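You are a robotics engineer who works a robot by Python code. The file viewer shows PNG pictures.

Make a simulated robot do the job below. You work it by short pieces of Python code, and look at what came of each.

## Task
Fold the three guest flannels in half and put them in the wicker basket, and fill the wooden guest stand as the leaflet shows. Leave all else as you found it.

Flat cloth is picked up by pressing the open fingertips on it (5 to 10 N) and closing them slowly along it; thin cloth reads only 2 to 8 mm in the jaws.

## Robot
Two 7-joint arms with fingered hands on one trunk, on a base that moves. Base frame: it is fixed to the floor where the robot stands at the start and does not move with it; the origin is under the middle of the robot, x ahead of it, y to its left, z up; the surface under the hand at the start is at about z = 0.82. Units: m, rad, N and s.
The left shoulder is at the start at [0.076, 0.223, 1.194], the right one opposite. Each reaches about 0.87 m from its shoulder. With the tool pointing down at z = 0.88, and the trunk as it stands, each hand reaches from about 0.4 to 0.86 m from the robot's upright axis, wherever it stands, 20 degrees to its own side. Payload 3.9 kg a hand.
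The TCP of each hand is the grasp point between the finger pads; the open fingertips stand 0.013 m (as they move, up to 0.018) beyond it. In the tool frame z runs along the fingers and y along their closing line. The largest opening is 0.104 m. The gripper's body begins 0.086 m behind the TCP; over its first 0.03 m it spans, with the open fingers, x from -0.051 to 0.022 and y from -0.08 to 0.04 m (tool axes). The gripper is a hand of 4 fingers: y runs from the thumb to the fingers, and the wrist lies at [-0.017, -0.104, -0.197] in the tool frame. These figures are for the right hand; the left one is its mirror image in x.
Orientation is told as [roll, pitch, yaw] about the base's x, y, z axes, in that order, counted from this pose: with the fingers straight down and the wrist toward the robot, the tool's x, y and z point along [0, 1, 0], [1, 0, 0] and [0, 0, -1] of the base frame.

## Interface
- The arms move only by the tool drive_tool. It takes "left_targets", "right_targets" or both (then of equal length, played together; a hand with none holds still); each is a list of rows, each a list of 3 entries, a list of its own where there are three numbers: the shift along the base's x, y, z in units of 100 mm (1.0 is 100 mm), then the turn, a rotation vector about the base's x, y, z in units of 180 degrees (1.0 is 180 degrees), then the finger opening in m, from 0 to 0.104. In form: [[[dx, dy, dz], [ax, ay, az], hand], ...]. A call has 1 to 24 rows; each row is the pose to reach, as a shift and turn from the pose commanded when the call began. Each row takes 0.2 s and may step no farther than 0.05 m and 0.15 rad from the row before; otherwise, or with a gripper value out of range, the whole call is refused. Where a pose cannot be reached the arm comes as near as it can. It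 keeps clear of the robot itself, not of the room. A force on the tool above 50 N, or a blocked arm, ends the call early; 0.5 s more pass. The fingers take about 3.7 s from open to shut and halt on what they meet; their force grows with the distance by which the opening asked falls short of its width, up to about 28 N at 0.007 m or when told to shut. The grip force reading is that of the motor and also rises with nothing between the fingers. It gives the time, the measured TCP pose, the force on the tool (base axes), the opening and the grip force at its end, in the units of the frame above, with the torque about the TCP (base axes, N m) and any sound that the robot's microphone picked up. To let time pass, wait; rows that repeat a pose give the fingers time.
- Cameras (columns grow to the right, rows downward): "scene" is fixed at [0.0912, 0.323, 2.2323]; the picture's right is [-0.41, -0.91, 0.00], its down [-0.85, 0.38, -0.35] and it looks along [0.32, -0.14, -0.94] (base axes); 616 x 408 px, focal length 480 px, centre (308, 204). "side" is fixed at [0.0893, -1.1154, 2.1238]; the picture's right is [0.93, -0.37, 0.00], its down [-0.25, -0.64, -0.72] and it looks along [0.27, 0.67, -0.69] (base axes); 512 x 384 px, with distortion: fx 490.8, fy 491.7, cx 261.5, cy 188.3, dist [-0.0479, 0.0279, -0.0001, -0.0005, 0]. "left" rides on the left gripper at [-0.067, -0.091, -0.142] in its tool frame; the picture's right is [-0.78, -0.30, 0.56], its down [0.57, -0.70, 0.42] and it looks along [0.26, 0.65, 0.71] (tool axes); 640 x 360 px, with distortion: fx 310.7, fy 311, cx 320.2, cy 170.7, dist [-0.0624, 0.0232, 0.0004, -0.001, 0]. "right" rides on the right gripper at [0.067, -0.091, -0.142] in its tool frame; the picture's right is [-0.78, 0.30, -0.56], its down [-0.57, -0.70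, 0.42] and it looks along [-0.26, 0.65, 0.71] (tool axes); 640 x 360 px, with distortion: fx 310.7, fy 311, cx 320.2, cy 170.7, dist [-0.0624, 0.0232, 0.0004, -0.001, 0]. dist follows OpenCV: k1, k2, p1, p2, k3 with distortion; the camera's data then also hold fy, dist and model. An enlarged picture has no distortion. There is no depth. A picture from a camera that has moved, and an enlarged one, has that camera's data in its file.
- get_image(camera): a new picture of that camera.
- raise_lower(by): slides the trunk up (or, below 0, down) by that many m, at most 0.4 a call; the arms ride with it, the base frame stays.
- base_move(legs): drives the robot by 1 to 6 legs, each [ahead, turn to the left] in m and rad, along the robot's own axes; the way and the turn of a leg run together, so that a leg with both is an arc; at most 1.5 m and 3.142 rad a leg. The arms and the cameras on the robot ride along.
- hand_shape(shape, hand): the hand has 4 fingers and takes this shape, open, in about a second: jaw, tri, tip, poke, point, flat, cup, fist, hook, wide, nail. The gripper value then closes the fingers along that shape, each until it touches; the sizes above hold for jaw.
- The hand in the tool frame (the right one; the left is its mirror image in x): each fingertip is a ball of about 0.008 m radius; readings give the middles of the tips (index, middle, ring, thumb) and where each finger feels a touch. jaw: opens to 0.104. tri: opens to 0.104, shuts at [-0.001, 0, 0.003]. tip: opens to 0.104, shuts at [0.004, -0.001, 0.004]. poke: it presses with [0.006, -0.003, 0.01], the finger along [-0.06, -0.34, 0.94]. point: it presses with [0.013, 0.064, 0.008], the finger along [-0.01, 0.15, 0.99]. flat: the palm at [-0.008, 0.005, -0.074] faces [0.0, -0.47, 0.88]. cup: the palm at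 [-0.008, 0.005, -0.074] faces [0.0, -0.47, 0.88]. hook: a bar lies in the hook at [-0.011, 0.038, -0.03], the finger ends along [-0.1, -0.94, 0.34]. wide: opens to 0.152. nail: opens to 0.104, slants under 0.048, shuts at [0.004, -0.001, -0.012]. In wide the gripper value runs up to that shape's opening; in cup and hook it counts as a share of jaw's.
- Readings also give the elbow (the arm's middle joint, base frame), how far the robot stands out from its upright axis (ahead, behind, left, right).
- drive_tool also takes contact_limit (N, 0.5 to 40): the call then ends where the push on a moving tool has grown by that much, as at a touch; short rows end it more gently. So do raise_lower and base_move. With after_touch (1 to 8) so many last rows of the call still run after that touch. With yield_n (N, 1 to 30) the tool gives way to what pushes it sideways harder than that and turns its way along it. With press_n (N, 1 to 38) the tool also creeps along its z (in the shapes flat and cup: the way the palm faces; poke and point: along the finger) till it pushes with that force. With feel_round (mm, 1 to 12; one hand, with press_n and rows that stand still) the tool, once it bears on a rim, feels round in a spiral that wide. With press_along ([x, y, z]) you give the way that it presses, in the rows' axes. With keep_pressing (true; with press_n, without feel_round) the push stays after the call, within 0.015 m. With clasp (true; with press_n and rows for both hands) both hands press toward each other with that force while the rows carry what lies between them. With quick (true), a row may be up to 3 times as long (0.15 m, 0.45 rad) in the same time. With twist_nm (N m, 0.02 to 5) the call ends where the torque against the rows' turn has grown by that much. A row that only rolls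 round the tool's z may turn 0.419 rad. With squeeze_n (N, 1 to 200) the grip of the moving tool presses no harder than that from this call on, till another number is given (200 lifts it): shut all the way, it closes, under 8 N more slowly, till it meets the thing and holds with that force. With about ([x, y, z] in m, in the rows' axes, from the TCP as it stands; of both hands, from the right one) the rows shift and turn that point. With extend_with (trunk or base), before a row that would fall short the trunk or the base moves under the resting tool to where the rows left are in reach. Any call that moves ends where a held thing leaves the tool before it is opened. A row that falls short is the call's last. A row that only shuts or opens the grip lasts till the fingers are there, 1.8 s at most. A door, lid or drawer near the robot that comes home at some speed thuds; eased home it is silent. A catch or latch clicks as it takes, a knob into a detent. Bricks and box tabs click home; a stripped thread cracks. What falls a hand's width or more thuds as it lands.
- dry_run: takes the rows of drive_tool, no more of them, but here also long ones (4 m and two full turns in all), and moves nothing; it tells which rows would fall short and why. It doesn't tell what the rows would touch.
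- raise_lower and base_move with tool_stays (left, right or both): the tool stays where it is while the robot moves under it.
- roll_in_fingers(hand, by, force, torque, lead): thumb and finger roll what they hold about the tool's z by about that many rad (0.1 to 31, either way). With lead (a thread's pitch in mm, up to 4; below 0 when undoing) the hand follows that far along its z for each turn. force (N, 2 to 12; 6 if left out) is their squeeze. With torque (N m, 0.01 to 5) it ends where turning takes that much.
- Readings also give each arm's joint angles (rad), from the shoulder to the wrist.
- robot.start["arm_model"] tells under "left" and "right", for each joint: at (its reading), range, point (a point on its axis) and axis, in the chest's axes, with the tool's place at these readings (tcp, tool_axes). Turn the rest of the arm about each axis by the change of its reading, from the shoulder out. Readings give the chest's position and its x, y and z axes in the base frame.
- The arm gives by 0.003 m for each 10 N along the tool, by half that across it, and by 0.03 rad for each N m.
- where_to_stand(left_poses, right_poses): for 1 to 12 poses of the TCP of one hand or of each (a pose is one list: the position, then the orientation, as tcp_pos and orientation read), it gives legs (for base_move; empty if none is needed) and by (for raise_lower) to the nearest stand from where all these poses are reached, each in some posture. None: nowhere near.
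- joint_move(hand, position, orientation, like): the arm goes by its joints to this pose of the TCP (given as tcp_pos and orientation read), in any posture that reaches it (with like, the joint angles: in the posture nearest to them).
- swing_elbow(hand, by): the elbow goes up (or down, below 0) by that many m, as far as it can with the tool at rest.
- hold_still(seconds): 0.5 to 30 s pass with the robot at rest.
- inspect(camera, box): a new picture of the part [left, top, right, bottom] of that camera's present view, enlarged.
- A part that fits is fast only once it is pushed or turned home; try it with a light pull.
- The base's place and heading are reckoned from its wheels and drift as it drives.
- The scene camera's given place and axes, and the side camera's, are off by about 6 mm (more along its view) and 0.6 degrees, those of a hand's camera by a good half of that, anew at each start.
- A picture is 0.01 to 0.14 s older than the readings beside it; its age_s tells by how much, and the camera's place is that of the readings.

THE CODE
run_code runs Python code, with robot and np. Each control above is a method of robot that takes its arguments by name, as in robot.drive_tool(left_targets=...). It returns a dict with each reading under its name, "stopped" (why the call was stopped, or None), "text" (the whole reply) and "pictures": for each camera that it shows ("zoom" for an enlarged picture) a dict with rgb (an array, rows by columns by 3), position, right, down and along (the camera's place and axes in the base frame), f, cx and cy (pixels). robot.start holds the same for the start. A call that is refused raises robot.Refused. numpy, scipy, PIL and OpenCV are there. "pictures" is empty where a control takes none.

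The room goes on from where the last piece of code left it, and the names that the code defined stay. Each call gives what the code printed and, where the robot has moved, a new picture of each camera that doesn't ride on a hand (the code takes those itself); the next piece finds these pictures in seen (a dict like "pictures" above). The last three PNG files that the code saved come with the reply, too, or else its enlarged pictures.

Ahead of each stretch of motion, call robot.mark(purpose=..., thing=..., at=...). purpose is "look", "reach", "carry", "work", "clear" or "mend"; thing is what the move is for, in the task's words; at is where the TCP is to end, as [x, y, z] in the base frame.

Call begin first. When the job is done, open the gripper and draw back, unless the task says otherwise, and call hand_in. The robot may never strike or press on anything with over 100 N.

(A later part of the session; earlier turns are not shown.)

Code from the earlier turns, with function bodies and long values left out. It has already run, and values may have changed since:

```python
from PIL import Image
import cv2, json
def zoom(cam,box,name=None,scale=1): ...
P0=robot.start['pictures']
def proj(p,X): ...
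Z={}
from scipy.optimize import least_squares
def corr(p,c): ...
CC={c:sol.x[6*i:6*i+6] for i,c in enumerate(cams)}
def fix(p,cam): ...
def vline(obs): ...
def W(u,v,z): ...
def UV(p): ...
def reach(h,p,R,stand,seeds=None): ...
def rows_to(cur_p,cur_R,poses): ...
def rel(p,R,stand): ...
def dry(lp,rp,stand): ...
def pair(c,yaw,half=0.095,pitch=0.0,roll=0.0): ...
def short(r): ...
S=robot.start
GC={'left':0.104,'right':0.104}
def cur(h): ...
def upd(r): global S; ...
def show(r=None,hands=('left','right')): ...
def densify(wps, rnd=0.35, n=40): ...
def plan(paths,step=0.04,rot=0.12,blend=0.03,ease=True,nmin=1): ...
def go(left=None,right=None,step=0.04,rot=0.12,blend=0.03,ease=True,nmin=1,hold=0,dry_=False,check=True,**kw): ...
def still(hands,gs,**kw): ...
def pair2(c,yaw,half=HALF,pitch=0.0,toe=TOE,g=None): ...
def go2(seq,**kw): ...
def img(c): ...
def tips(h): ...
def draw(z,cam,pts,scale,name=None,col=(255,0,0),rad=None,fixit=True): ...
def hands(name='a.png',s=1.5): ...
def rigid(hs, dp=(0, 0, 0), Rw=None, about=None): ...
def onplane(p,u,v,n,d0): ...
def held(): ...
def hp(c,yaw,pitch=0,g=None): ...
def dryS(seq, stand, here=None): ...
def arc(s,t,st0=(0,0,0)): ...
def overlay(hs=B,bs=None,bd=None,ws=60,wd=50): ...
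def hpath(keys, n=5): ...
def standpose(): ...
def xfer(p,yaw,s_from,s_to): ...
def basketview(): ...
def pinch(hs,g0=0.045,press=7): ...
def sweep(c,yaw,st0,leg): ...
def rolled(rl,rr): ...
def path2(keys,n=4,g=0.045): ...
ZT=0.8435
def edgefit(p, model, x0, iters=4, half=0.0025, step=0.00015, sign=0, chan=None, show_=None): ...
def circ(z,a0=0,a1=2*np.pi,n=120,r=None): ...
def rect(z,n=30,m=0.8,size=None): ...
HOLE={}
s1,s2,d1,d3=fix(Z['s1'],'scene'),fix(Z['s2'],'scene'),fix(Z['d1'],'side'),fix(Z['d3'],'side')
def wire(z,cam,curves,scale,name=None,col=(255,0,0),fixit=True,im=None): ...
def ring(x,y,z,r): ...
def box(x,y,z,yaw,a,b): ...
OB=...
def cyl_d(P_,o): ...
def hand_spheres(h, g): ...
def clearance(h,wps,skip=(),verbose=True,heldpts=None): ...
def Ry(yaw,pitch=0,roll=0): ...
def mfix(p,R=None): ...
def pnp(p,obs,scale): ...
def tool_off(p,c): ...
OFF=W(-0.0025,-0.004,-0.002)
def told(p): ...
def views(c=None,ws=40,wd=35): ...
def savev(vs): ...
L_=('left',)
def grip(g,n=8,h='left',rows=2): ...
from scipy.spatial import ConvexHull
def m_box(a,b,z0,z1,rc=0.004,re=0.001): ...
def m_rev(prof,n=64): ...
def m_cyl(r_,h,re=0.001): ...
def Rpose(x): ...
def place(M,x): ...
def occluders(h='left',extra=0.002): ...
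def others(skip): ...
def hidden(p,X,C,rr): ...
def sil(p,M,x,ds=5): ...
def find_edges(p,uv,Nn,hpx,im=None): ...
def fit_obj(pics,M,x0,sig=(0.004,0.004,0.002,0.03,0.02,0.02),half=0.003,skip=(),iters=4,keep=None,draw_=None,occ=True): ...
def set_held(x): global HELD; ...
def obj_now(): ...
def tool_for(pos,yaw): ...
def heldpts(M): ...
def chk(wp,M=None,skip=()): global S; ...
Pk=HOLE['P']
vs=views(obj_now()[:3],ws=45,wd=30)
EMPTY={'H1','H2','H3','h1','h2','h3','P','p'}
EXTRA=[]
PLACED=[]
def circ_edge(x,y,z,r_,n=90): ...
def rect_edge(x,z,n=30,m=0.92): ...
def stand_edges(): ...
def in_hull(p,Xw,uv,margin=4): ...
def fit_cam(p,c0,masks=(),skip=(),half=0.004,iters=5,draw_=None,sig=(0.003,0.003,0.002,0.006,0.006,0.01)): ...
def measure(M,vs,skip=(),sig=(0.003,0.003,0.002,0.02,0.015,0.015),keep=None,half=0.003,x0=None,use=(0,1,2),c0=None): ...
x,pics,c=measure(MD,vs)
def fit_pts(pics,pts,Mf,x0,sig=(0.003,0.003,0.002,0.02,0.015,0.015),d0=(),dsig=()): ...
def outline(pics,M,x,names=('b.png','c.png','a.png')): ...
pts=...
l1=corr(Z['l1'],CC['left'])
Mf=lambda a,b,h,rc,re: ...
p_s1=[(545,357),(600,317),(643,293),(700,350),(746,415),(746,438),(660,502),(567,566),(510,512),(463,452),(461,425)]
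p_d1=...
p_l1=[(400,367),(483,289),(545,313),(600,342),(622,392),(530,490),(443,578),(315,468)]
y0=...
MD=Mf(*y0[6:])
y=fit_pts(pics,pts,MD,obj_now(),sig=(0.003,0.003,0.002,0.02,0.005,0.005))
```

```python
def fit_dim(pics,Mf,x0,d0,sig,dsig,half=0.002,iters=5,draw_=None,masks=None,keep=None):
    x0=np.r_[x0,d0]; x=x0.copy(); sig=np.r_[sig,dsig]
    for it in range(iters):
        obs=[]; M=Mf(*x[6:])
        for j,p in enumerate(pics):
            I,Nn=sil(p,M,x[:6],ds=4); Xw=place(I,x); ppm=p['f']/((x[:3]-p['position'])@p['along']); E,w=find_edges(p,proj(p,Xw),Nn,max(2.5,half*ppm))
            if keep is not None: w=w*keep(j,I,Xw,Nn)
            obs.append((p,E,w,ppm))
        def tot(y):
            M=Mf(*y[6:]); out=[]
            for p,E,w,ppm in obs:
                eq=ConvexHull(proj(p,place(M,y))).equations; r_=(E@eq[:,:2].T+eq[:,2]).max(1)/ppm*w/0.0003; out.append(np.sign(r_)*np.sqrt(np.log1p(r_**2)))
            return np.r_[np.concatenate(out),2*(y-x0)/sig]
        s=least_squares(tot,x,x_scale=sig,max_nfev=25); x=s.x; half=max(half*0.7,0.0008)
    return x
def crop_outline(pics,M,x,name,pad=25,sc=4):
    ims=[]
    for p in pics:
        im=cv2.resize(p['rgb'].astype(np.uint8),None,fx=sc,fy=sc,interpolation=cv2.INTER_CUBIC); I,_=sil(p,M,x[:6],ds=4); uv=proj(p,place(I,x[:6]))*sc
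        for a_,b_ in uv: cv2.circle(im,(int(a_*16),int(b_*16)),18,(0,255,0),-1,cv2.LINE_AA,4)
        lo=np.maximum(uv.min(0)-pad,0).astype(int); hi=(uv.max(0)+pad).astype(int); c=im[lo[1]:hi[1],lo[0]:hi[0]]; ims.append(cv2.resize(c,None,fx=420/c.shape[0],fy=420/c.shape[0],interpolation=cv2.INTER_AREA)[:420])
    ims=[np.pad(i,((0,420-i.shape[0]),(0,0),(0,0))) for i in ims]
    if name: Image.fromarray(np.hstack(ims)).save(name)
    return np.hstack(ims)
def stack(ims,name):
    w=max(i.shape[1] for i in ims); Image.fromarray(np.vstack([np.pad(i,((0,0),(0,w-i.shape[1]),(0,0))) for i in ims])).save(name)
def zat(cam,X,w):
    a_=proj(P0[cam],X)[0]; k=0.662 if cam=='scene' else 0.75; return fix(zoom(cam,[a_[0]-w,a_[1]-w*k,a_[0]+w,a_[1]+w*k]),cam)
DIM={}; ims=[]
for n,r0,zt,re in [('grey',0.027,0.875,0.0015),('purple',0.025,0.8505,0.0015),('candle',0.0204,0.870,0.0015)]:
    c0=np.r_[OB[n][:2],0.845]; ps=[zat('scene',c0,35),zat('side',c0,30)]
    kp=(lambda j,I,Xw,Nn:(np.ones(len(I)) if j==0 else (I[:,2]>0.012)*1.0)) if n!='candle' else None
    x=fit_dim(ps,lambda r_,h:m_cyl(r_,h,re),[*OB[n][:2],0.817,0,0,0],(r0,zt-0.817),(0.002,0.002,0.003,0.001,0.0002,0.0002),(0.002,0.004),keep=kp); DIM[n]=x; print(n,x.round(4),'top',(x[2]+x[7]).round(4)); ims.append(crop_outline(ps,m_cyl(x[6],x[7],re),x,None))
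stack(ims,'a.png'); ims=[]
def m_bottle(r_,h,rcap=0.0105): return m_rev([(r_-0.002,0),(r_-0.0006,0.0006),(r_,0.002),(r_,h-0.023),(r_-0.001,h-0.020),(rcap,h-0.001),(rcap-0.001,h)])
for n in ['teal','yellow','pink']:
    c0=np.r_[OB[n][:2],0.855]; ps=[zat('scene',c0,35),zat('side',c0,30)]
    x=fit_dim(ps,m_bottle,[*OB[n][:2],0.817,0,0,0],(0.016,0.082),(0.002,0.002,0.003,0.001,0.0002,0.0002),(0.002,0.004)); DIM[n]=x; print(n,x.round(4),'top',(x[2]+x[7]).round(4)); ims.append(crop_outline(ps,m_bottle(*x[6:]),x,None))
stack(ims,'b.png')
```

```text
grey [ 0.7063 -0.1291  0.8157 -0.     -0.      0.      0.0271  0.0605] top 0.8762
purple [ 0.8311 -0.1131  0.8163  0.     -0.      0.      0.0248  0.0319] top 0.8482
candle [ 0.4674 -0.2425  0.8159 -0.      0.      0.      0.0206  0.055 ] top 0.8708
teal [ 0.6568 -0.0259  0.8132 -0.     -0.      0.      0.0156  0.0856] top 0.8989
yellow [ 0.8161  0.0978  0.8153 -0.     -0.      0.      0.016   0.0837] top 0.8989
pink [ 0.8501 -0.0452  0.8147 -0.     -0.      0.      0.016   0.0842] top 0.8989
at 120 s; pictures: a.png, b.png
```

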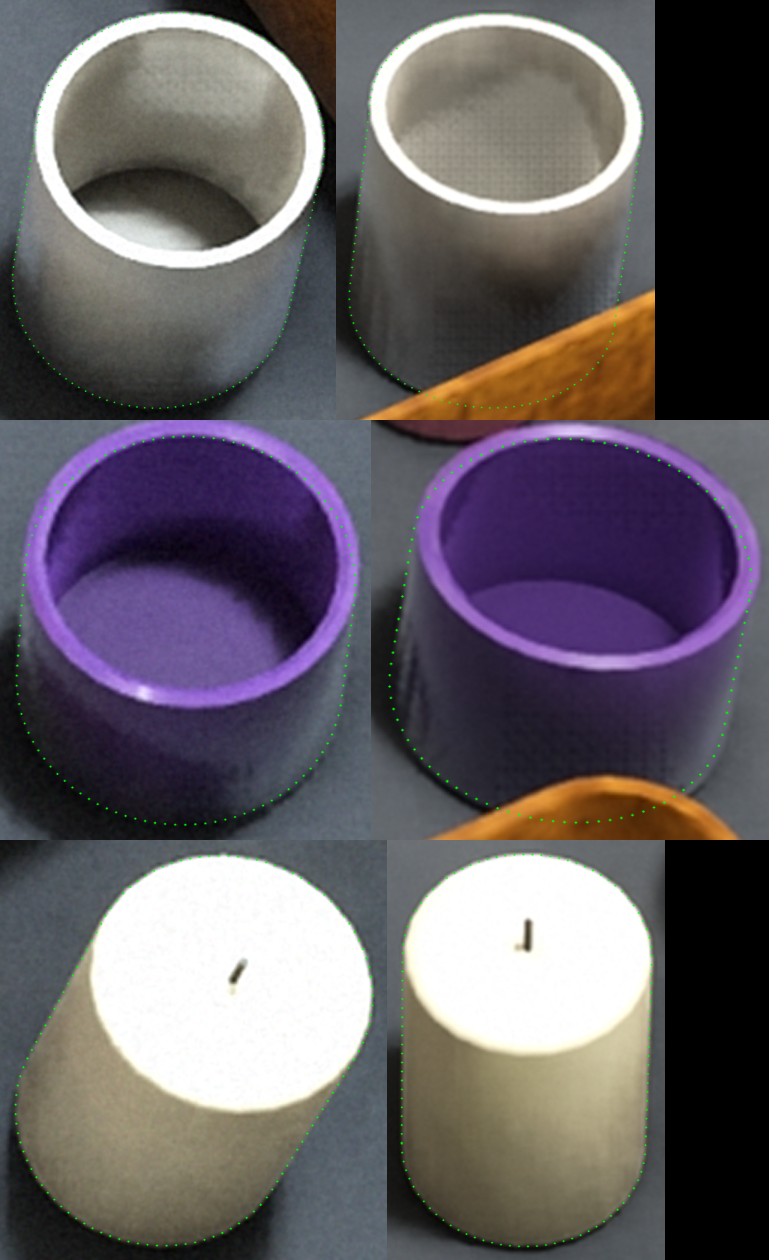

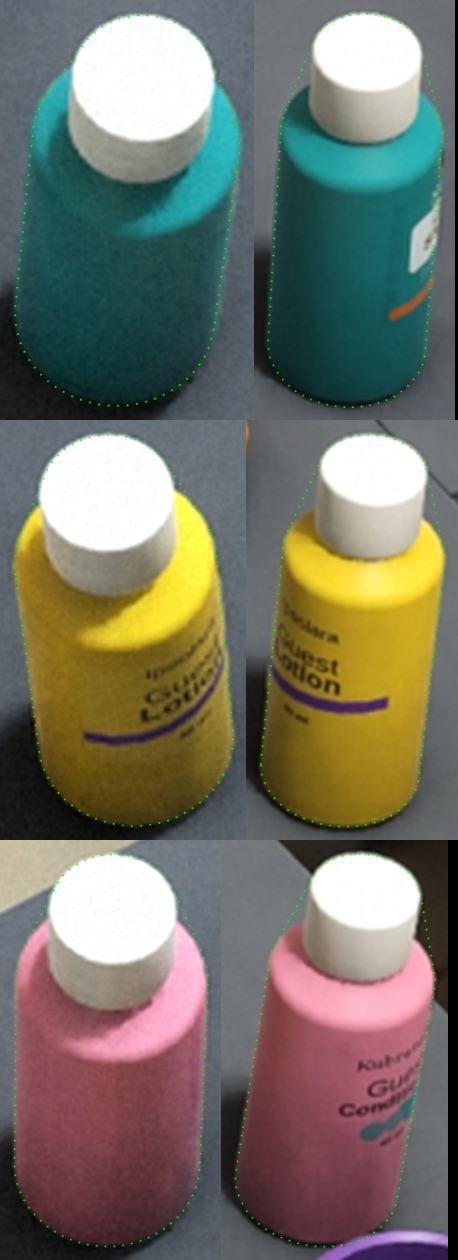

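```python
ZTAB=0.8158
HELD=(HELD[0]+np.array([0,0,0.0024]),HELD[1])
y0=fit_pts([s1,d1,l1],[p_s1,p_d1,p_l1],Mf,[*W(0.727,0.033,ZTAB),0.2425,0,0],sig=(0.003,0.003,0.0003,0.02,0.0005,0.0005),d0=(0.066,0.096,0.028,0.005,0.002),dsig=(0.0005,0.0005,0.0005,0.002,0.001))
MD=Mf(*y0[6:])
for use in [(0,1,2),(0,1),(1,2)]:
    y=fit_pts([pics[i] for i in use],[pts[i] for i in use],MD,obj_now(),sig=(0.003,0.003,0.002,0.02,0.005,0.005)); print(use,'to pocket',UV(np.r_[Pk[:2],y[2]]-y[:3]),0.128-y[3])
```

```text
res mm [ 1.   1.4  0.2 -0.3  0.   0.6  0.5 -0.1 -0.1  0.2 -0.5  0.5 -0.8 -0.7
 -0.1  0.1  0.4 -0.4 -1.  -1.2 -0.2  0.1 -0.1  1.2 -0.3  0.2  0.   0.7
 -0.   0.3 -0.2]
x [ 0.718   0.1154  0.8159  0.2481 -0.      0.      0.0669  0.096   0.028
  0.0057  0.0022] sd [0.0002 0.0002 0.0003 0.0078 0.0005 0.0005 0.0008 0.0004 0.0004 0.0008
 0.0005]
res mm [ 0.3 -0.1  0.4  0.  -0.  -0.9  0.8  0.7  0.7 -1.1 -0.6  0.4 -0.2  0.1
 -0.  -0.4  0.   1.2  0.6  1.1  1.6  1.5  2.   1.4]
x [ 0.7358  0.3379  0.8497  0.129  -0.0031 -0.0041] sd [0.0003 0.0003 0.0005 0.0069 0.0058 0.005 ]
(0, 1, 2) to pocket [-0.0015  0.0009  0.    ] -0.0009634769736385773
res mm [-0.2 -0.1  0.2  0.1  0.6 -0.3  0.2  0.2  0.7 -0.9 -0.4  0.6 -0.3  0.
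 -0.1 -0.3 -0. ]
x [ 0.7361  0.3384  0.849   0.1313 -0.004  -0.0022] sd [0.0003 0.0002 0.0004 0.0069 0.0059 0.0049]
(0, 1) to pocket [-0.0018  0.0003  0.    ] -0.0033003936348690033
res mm [ 0.9 -0.9 -0.4  0.1  0.   0.3 -0.1 -0.7  0.   1.2  0.3  0.  -0.1 -0.2
  1.2  0.5]
x [ 0.7351  0.3361  0.8511  0.1176 -0.0044 -0.0028] sd [0.0003 0.0003 0.0005 0.0079 0.0062 0.0048]
(1, 2) to pocket [-0.0005  0.0026  0.    ] 0.010410320158589573
at 120 s; pictures: none, as the robot has not moved
```

```python
q=pics[2]; bx=box(Pk[0],Pk[1],ZT,Pk[2],Pk[3],Pk[4]); pk_=HOLE['p']; b2=box(pk_[0],pk_[1],ZT,pk_[2],pk_[3],pk_[4])
print((proj(q,bx)*2).round(1),(proj(q,b2)*2).round(1))
zz=zoom('left',[320,130,470,270]); qq=corr(mfix(zz),c); y=fit_pts(pics[:2],pts[:2],MD,obj_now(),sig=(0.003,0.003,0.002,0.02,0.005,0.005))
im=wire(qq,'left',[bx,b2],2,fixit=False); I,_=sil(qq,MD,y,ds=6)
for a_,b_ in proj(qq,place(I,y))*2: cv2.circle(im,(int(a_*16),int(b_*16)),20,(0,255,0),-1,cv2.LINE_AA,4)
Image.fromarray(im).save('a.png')
```

```text
[[277.8 465.8]
 [545.6 275.4]
 [680.2 498.1]
 [330.3 704.6]] [[ 407.2  819.5]
 [ 701.3  665.4]
 [ 810.8  868.7]
 [ 459.1 1019.9]]
res mm [-0.2 -0.1  0.2  0.1  0.6 -0.3  0.2  0.2  0.7 -0.9 -0.4  0.6 -0.3  0.
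 -0.1 -0.3 -0. ]
x [ 0.7361  0.3384  0.849   0.1313 -0.004  -0.0022] sd [0.0003 0.0002 0.0004 0.0069 0.0059 0.0049]
at 120 s; pictures: a.png
```

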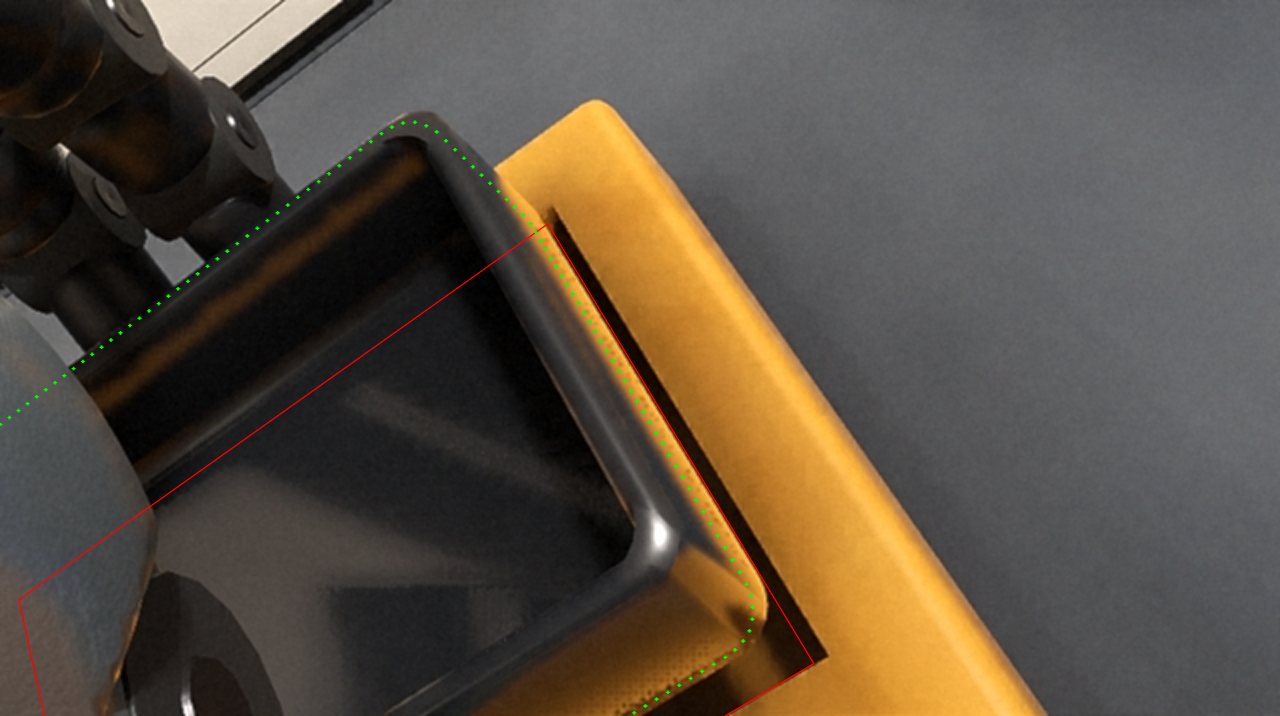

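```python
def pnp2(obs,c0=None,sig=(0.004,0.004,0.004,0.008,0.008,0.015)):
    c0=np.r_[OFF,0,0,0] if c0 is None else c0
    def rs(c): return np.r_[np.concatenate([(proj(corr(p,c),X)[0]*2-uv)/(p['f']/550*1.2) for p,X,uv in obs]),(c-c0)/np.array(sig)]
    s=least_squares(rs,c0,x_scale=0.001); print('pnp res',rs(s.x)[:-6].round(1)); return s.x
zl=mfix(vs[2]); zz2=mfix(zz)
c=pnp2([(zz2,bx[1],(555,207)),(zz2,bx[2],(828,657)),(zl,b2[1],(709,662)),(zl,bx[3],(330,700))])
x,pics,c=measure(MD,vs,x0=y,c0=c,half=0.0008) if False else (y,[pics[0],pics[1],corr(zl,c)],c)
print((c[:3]*1000).round(1),np.degrees(c[3:]).round(2),UV(tool_off(zl,c)))
for use in [(0,1,2),(1,2),(0,2)]:
    y=fit_pts([pics[i] for i in use],[pts[i] for i in use],MD,obj_now(),sig=(0.003,0.003,0.002,0.02,0.005,0.005)); print(use,'to pocket',UV(np.r_[Pk[:2],y[2]]-y[:3]),0.128-y[3])
```

```text
pnp res [ 0.6  0.5 -0.2 -1.7 -0.4  0.9  0.2  0.3]
[ 0.7 -3.3 -2.1] [-0.31  0.43  0.66] [-0.0017 -0.0029 -0.0032]
res mm [-0.1  0.1  0.7  0.6  0.6 -0.2  0.2  0.1  0.5 -0.9 -0.3  0.7  0.1  0.4
 -0.2 -0.7 -0.2  0.4 -0.4 -0.6 -0.2  0.1  2.1  1.4]
x [ 0.7358  0.3385  0.8489  0.1271 -0.003  -0.0016] sd [0.0003 0.0002 0.0004 0.0068 0.0052 0.0051]
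(0, 1, 2) to pocket [-0.0015  0.0003  0.    ] 0.0009374394844335054
res mm [ 0.4 -0.8 -0.2  0.8  0.6  0.8 -0.2 -1.1 -0.2  0.8 -0.2 -0.3 -0.2  0.
  1.6  0.7]
x [ 0.7355  0.3385  0.8489  0.1205 -0.0026 -0.0015] sd [0.0004 0.0003 0.0004 0.0105 0.0052 0.0052]
(1, 2) to pocket [-0.0012  0.0002  0.    ] 0.0074581418926870785
res mm [ 0.1  0.2  1.4  1.2  0.4 -0.3  0.1 -0.   0.5 -0.6 -0.3  0.   0.1  1.
  0.2]
x [ 7.345e-01  3.385e-01  8.505e-01  1.204e-01  3.000e-04 -3.300e-03] sd [0.0006 0.0002 0.0011 0.0073 0.0048 0.005 ]
(0, 2) to pocket [-0.0002  0.0001  0.    ] 0.00759936417603127
at 120 s; pictures: none, as the robot has not moved
```

```python
def lower(dxy,dz,dyaw=0,limit=4,first=0.002,step=0.004,tilt=(0,0),**kw):
    rows=[]; n=int(np.ceil((dz-first)/step)); rv=[float(tilt[0]/np.pi),float(tilt[1]/np.pi),float(dyaw/np.pi)]
    for z in [first*0.5,first]+list(np.linspace(first,dz,n+1)[1:]): rows.append([[float(dxy[0]*10),float(dxy[1]*10),float(-z*10)],rv,float(GC['left'])])
    z0=S['left_tcp_pos'][2]; r=upd(robot.drive_tool(left_targets=rows,contact_limit=limit,**kw)); print('went down',round(z0-S['left_tcp_pos'][2],4)); show(hands=L_); return r
r=lower(W(-0.0014,0.0003,0),0.017); vs=views(np.r_[Pk[:2],0.85],ws=45,wd=30); savev(vs)
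```

```text
went down 0.013
t 121.7 stopped stopped in row 6 (left hand): the force on the tool changed by as much as was asked; the commanded pose now lies on the row's line, as far along as the tool got base [0.0786, -0.0206, -0.61] chest [0.081, -0.0221, 1.1946]
left uv [0.7709 0.2528 0.8591] xyz [0.7373, 0.3384, 0.8591] ori [0.004, -0.025, 0.126] F [0.5, 0.2, -0.2] gap 0.0649 gf 7.7 elb [0.281, 0.333, 0.995] q [-0.476, 0.649, 0.623, 1.88, 0.583, -1.133, 0.372]
  > left_touch: [[-0.0107, 0.0315, 0.0042], [0.011, 0.0316, 0.0037], [0.0332, 0.0317, 0.0009], [0.0002, -0.0368, 0.0048]]
  > left joints allow a turn about the tool's z of: [3.316, -3.316]
  > stopped in row 6 (left hand): the force on the tool changed by as much as was asked; the commanded pose now lies on the row's line, as far along as the tool got
at 122 s; pictures: scene, side, a.png, b.png, c.png
```

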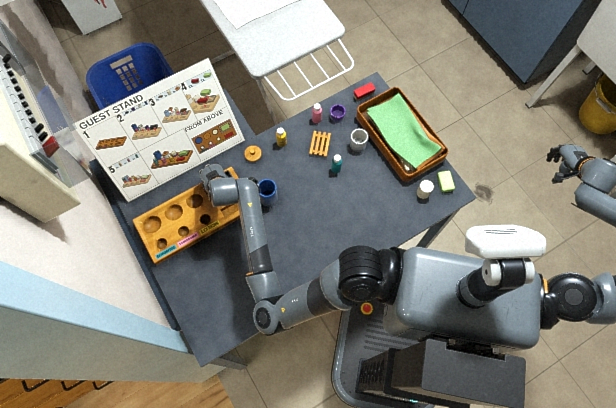

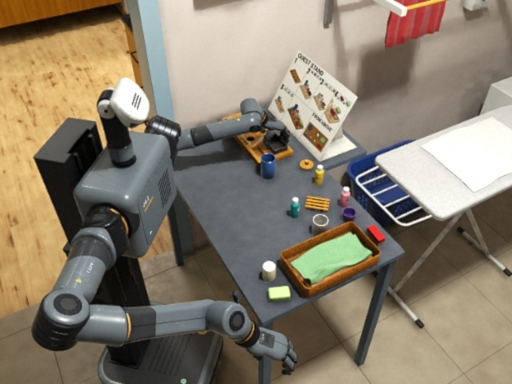

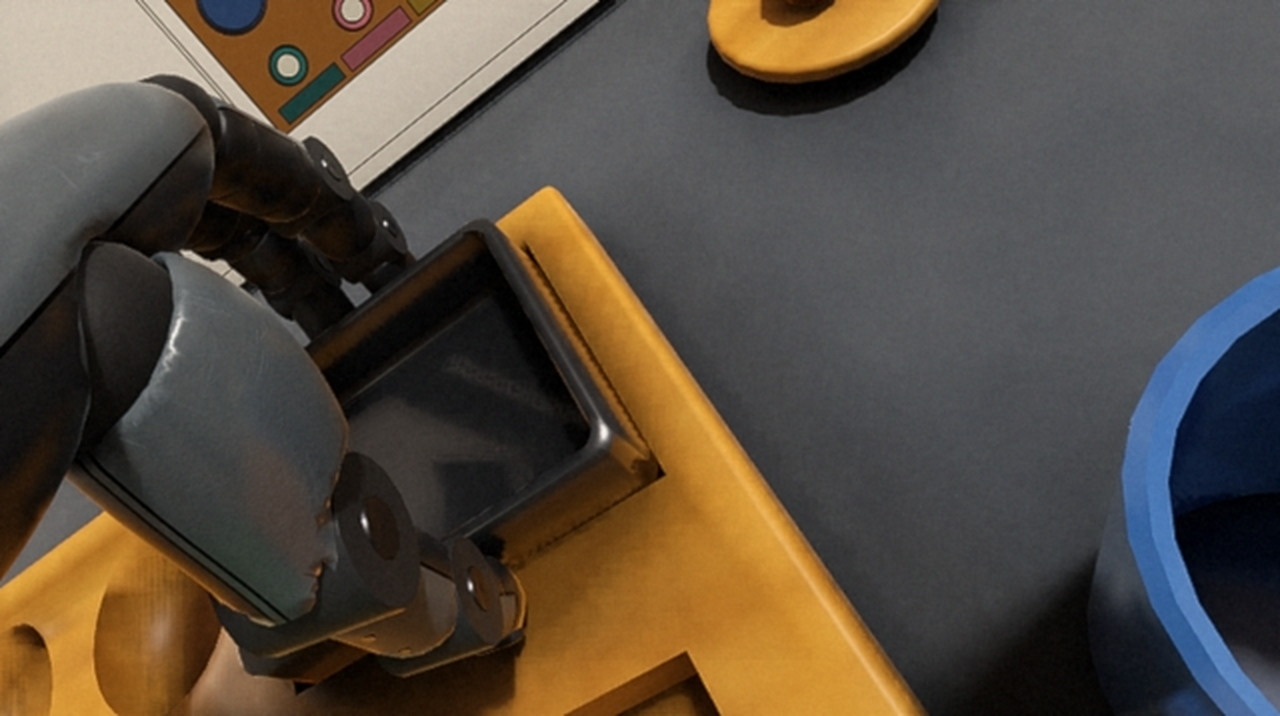

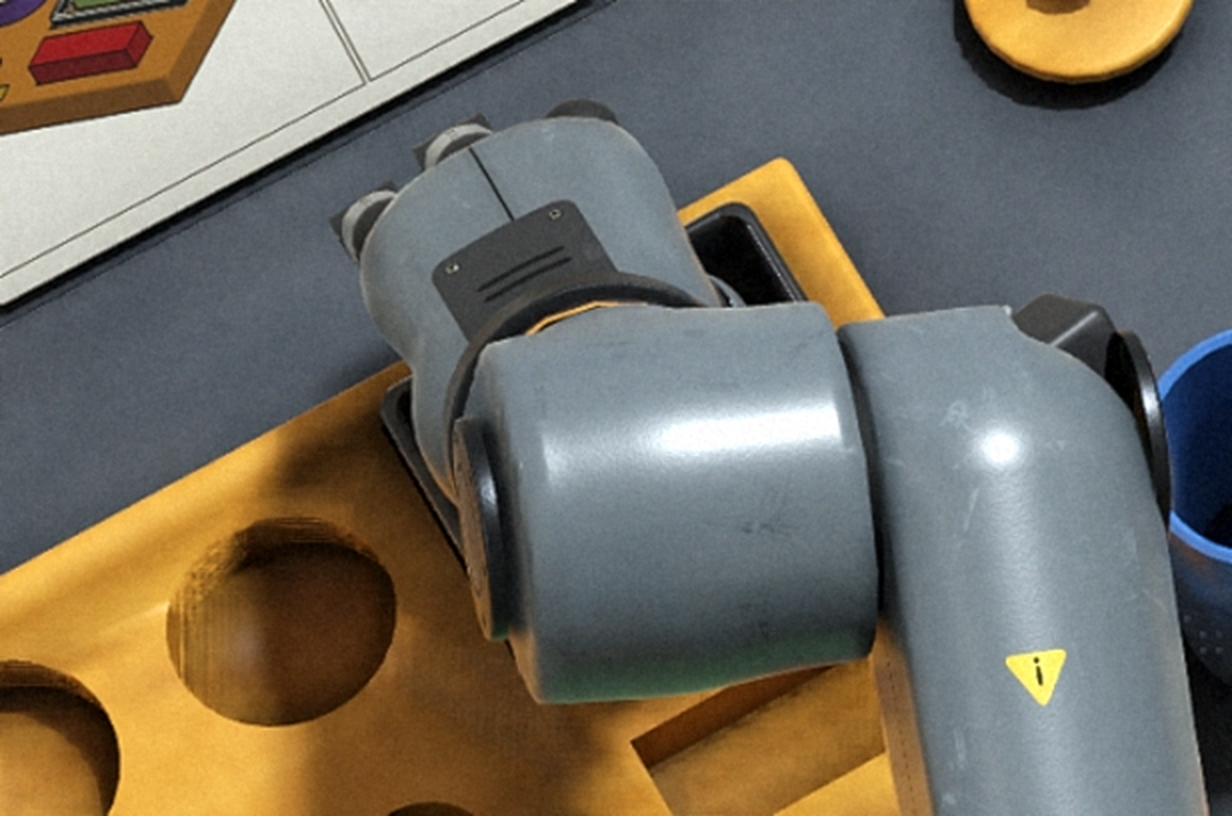

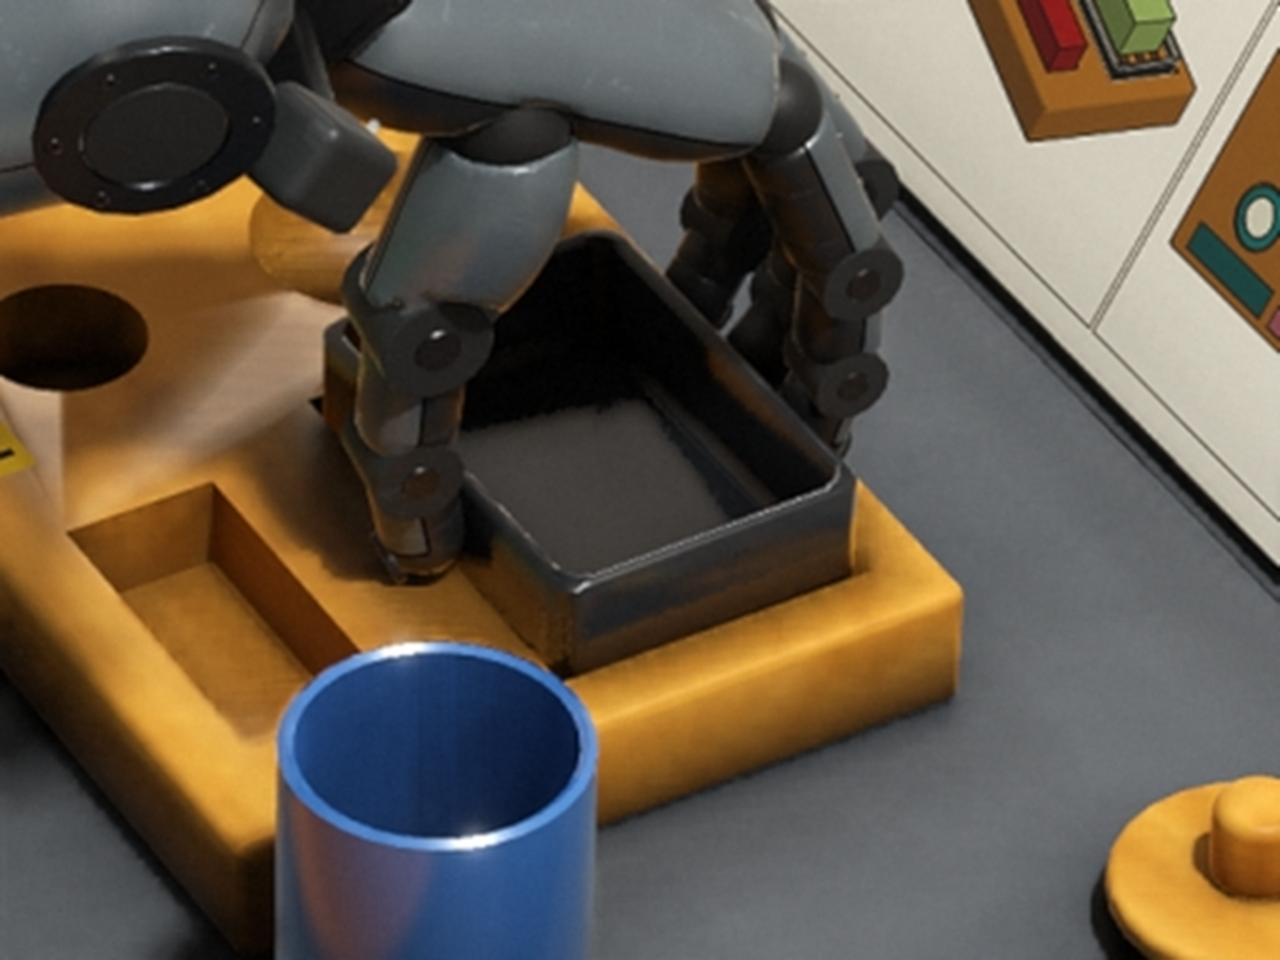

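```python
import inspect as _i
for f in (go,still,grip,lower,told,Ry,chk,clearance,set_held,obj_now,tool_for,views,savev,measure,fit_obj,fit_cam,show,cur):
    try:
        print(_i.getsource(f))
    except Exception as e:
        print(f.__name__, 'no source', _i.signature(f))
show(L_)
print(OB, EMPTY, PLACED if 'PLACED' in globals() else None, EXTRA)
```

```text
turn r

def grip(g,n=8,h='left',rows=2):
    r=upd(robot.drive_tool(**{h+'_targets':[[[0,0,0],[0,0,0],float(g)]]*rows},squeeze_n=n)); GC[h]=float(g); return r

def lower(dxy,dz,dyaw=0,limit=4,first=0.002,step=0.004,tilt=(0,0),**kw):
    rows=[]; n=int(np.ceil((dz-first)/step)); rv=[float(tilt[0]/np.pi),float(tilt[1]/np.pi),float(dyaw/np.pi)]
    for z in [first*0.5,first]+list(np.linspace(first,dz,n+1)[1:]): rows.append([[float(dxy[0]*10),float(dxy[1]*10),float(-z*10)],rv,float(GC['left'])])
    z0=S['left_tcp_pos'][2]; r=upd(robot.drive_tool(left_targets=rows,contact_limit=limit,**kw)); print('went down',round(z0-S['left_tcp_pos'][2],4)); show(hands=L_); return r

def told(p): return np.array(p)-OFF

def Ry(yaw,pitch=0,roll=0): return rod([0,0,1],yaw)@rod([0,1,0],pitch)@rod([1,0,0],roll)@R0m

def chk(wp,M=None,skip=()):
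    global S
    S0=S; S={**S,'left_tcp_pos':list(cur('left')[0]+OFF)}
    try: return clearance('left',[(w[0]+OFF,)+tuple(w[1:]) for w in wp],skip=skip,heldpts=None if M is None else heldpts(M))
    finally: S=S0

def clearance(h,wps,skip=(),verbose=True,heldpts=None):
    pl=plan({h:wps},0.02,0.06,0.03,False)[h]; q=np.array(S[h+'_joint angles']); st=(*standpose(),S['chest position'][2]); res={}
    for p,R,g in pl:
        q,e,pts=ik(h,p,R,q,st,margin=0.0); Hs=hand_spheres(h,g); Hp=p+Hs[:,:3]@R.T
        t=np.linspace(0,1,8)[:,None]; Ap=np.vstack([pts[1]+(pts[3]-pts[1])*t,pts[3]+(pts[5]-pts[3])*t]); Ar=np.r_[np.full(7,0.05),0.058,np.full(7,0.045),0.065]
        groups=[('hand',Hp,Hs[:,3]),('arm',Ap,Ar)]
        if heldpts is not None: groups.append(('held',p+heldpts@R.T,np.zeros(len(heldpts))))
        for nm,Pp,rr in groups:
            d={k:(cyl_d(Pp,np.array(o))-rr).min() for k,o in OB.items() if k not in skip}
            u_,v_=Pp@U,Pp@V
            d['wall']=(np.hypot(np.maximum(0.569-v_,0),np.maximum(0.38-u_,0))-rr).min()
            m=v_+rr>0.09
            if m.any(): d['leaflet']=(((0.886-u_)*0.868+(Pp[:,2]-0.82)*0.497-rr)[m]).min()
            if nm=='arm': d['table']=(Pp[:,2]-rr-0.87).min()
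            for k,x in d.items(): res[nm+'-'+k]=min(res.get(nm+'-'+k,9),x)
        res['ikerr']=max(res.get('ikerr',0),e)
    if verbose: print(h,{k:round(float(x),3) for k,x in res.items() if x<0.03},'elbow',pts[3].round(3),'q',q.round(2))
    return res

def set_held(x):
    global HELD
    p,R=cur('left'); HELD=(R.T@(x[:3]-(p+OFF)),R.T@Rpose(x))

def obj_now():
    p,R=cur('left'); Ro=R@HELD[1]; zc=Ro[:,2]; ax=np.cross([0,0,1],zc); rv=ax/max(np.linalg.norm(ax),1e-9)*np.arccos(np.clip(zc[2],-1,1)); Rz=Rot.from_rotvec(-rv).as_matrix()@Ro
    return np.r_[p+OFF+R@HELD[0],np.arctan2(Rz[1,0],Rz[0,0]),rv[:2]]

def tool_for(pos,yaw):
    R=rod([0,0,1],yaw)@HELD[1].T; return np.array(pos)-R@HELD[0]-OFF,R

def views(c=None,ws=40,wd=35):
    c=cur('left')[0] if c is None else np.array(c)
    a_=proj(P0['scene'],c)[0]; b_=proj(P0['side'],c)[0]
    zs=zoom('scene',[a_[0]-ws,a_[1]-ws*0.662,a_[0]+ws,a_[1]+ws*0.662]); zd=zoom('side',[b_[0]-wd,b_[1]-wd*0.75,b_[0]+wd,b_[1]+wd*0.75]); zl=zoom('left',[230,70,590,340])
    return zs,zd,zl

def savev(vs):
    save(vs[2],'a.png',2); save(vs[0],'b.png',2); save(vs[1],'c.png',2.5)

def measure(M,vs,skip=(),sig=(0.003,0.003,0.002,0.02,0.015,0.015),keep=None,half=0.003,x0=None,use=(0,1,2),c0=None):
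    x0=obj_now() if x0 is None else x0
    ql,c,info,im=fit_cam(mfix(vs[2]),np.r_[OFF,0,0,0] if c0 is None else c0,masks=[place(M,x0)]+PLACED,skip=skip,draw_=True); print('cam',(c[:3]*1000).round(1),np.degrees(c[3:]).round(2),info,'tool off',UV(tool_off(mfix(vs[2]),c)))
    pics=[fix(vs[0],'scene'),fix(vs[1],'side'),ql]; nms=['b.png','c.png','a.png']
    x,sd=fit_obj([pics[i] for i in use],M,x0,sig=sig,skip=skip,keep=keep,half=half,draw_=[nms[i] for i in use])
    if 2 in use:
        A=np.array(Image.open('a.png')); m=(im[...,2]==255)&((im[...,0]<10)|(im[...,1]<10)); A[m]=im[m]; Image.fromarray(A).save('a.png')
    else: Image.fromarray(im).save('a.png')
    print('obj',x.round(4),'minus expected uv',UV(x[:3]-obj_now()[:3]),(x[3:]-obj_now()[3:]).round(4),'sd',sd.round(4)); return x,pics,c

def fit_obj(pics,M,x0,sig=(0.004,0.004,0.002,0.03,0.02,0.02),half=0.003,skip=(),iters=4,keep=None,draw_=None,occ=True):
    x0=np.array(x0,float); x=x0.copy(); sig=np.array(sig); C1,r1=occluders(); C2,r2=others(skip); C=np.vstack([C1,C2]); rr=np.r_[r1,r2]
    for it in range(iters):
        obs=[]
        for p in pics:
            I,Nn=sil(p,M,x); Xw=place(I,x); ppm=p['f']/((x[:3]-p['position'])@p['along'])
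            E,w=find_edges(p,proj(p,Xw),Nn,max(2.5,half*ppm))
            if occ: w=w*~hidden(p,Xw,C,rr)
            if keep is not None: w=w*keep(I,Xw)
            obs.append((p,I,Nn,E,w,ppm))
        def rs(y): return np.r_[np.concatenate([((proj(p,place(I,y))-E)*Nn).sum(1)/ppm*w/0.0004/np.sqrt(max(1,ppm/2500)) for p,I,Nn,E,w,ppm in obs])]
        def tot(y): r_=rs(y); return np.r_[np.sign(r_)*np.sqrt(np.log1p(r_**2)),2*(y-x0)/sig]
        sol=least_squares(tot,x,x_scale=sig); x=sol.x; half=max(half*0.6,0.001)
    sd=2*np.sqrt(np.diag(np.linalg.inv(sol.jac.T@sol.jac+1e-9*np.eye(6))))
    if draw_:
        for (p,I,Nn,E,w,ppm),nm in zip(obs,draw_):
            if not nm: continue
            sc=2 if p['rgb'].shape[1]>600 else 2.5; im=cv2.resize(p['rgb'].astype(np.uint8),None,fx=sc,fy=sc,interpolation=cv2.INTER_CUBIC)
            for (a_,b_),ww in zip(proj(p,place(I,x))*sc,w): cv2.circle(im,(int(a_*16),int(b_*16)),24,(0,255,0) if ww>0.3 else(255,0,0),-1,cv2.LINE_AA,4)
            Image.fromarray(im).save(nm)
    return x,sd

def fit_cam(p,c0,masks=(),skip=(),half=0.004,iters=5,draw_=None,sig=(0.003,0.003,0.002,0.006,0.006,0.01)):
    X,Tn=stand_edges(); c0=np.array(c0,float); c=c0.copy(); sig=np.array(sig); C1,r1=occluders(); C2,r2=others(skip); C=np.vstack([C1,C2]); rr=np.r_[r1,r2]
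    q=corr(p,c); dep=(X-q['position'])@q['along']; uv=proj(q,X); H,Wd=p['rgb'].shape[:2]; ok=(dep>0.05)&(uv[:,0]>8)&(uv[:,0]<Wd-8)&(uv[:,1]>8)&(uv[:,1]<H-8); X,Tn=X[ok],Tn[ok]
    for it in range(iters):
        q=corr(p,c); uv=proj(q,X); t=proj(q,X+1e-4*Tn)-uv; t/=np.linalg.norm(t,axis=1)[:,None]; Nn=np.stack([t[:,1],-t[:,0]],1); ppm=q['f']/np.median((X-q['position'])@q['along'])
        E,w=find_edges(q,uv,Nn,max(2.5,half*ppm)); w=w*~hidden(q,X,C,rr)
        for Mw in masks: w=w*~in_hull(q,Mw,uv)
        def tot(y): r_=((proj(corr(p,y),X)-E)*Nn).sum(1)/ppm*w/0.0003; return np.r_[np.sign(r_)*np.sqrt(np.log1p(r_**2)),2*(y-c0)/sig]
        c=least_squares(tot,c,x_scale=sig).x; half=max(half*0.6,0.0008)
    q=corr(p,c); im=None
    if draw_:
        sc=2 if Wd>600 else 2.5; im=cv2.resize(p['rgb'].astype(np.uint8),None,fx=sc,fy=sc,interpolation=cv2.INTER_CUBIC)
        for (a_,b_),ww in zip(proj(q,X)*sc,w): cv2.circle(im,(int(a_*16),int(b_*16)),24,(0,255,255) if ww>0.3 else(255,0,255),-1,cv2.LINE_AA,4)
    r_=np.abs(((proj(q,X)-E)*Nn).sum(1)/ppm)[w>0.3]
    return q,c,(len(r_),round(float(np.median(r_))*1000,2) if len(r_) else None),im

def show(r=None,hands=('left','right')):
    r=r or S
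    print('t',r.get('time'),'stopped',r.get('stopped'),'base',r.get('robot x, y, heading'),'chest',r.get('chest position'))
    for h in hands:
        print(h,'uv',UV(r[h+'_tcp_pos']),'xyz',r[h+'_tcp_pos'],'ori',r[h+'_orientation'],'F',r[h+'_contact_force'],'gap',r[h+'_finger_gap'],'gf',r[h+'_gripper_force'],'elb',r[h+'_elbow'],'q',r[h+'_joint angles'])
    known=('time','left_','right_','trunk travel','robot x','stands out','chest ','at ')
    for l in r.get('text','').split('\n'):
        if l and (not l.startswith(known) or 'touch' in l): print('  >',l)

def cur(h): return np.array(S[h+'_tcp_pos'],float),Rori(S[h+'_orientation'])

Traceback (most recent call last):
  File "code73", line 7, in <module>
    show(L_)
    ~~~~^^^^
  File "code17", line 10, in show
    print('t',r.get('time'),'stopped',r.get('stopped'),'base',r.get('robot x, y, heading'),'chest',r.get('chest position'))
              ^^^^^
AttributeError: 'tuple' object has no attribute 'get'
at 122 s; pictures: none, as the robot has not moved
```

```python
show(hands=L_)
print(OB, EMPTY, len(PLACED), EXTRA, HOLE)
```

```text
t 121.7 stopped stopped in row 6 (left hand): the force on the tool changed by as much as was asked; the commanded pose now lies on the row's line, as far along as the tool got base [0.0786, -0.0206, -0.61] chest [0.081, -0.0221, 1.1946]
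left uv [0.7709 0.2528 0.8591] xyz [0.7373, 0.3384, 0.8591] ori [0.004, -0.025, 0.126] F [0.5, 0.2, -0.2] gap 0.0649 gf 7.7 elb [0.281, 0.333, 0.995] q [-0.476, 0.649, 0.623, 1.88, 0.583, -1.133, 0.372]
  > left_touch: [[-0.0107, 0.0315, 0.0042], [0.011, 0.0316, 0.0037], [0.0332, 0.0317, 0.0009], [0.0002, -0.0368, 0.0048]]
  > left joints allow a turn about the tool's z of: [3.316, -3.316]
  > stopped in row 6 (left hand): the force on the tool changed by as much as was asked; the commanded pose now lies on the row's line, as far along as the tool got
{'blue': [0.6502, 0.2112, 0.0287, 0.903], 'teal': [0.6568, -0.0259, 0.016, 0.899], 'grey': [0.7063, -0.129, 0.027, 0.875], 'candle': [0.4678, -0.2425, 0.0204, 0.878], 'yellow': [0.8163, 0.0979, 0.016, 0.899], 'pink': [0.85, -0.0447, 0.016, 0.899], 'purple': [0.8308, -0.1128, 0.025, 0.8505], 'lid': [0.8137, 0.2006, 0.028, 0.846]} {'H2', 'h2', 'h3', 'p', 'h1', 'P', 'H3', 'H1'} 0 [] {'H1': array([0.70850655, 0.57349137, 0.02952991]), 'H2': array([0.71823652, 0.49961383, 0.02777402]), 'H3': array([0.72750767, 0.42826001, 0.02584177]), 'h1': array([0.63771261, 0.56463808, 0.0170295 ]), 'h2': array([0.64717396, 0.49193201, 0.0170566 ]), 'h3': array([0.65655364, 0.41915143, 0.01706449]), 'P': array([0.73428279, 0.33857391, 0.12782031, 0.06792892, 0.09796881]), 'p': array([0.65618996, 0.32852233, 0.1285153 , 0.03226599, 0.07200064])}
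at 122 s; pictures: none, as the robot has not moved
```

```python
vs=views(); savev(vs)
```

```text
at 122 s; pictures: a.png, b.png, c.png
```

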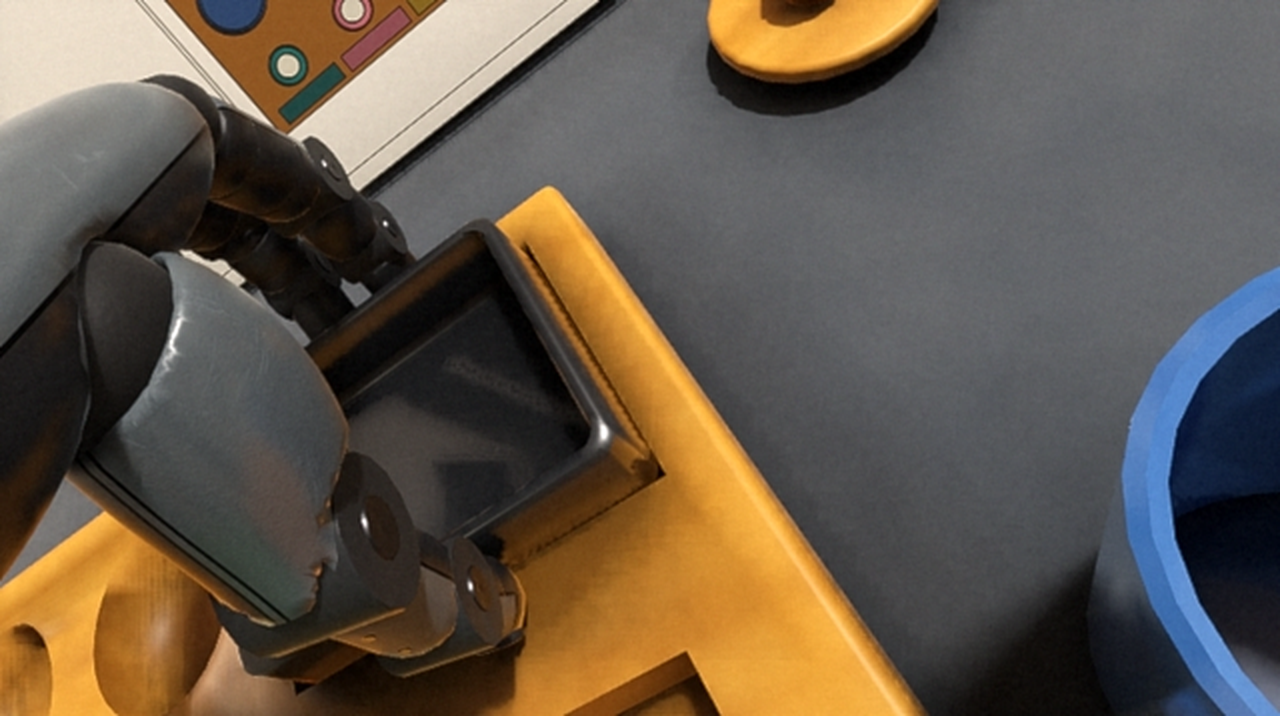

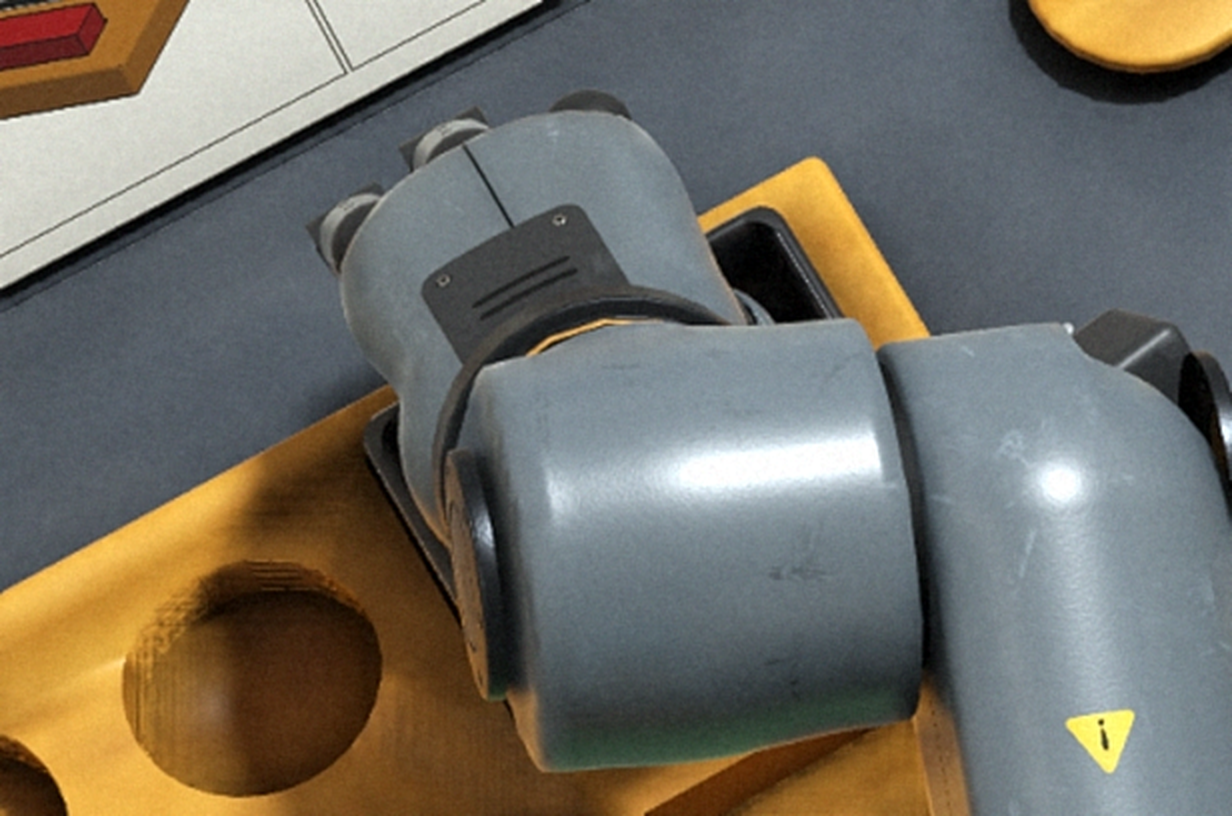

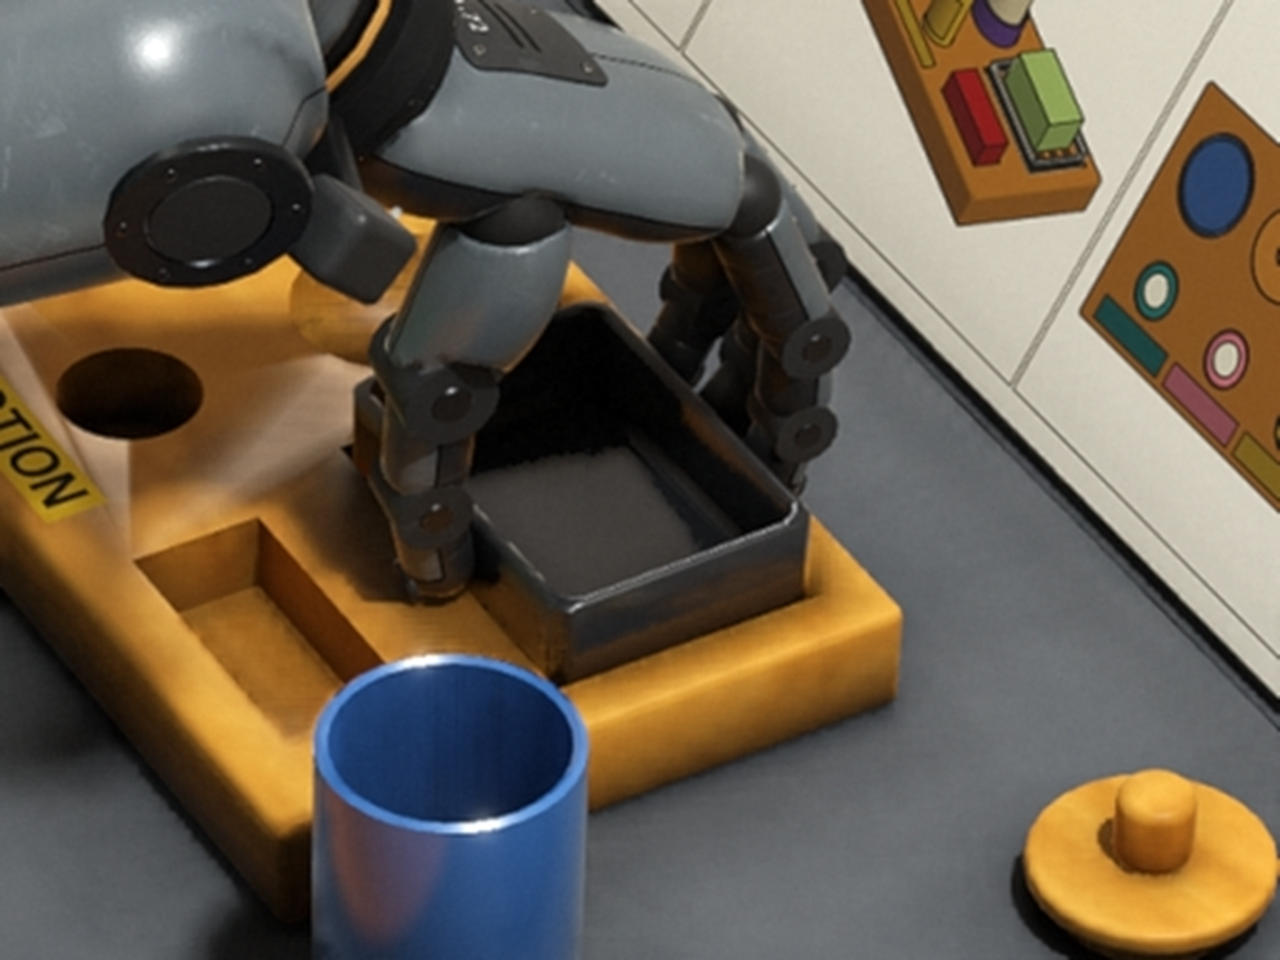

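```python
p,R=cur('left')
robot.mark(purpose='clear',thing='soap dish',at=[float(p[0]),float(p[1]),0.93])
r=upd(robot.drive_tool(left_targets=[[[0,0,0.005],[0,0,0],0.074],[[0,0,0.015],[0,0,0],0.074]])); GC['left']=0.074
show(hands=L_)
vs=views(); savev(vs)
```

```text
t 123.1 stopped None base [0.0786, -0.0206, -0.61] chest [0.0811, -0.022, 1.1947]
left uv [0.7708 0.2527 0.8606] xyz [0.7372, 0.3383, 0.8606] ori [0.005, -0.026, 0.128] F [0.1, 0.1, -0.1] gap 0.0745 gf 0.0 elb [0.281, 0.333, 0.995] q [-0.478, 0.649, 0.627, 1.883, 0.583, -1.134, 0.372]
  > left joints allow a turn about the tool's z of: [3.316, -3.316]
at 123 s; pictures: scene, side, a.png, b.png, c.png
```

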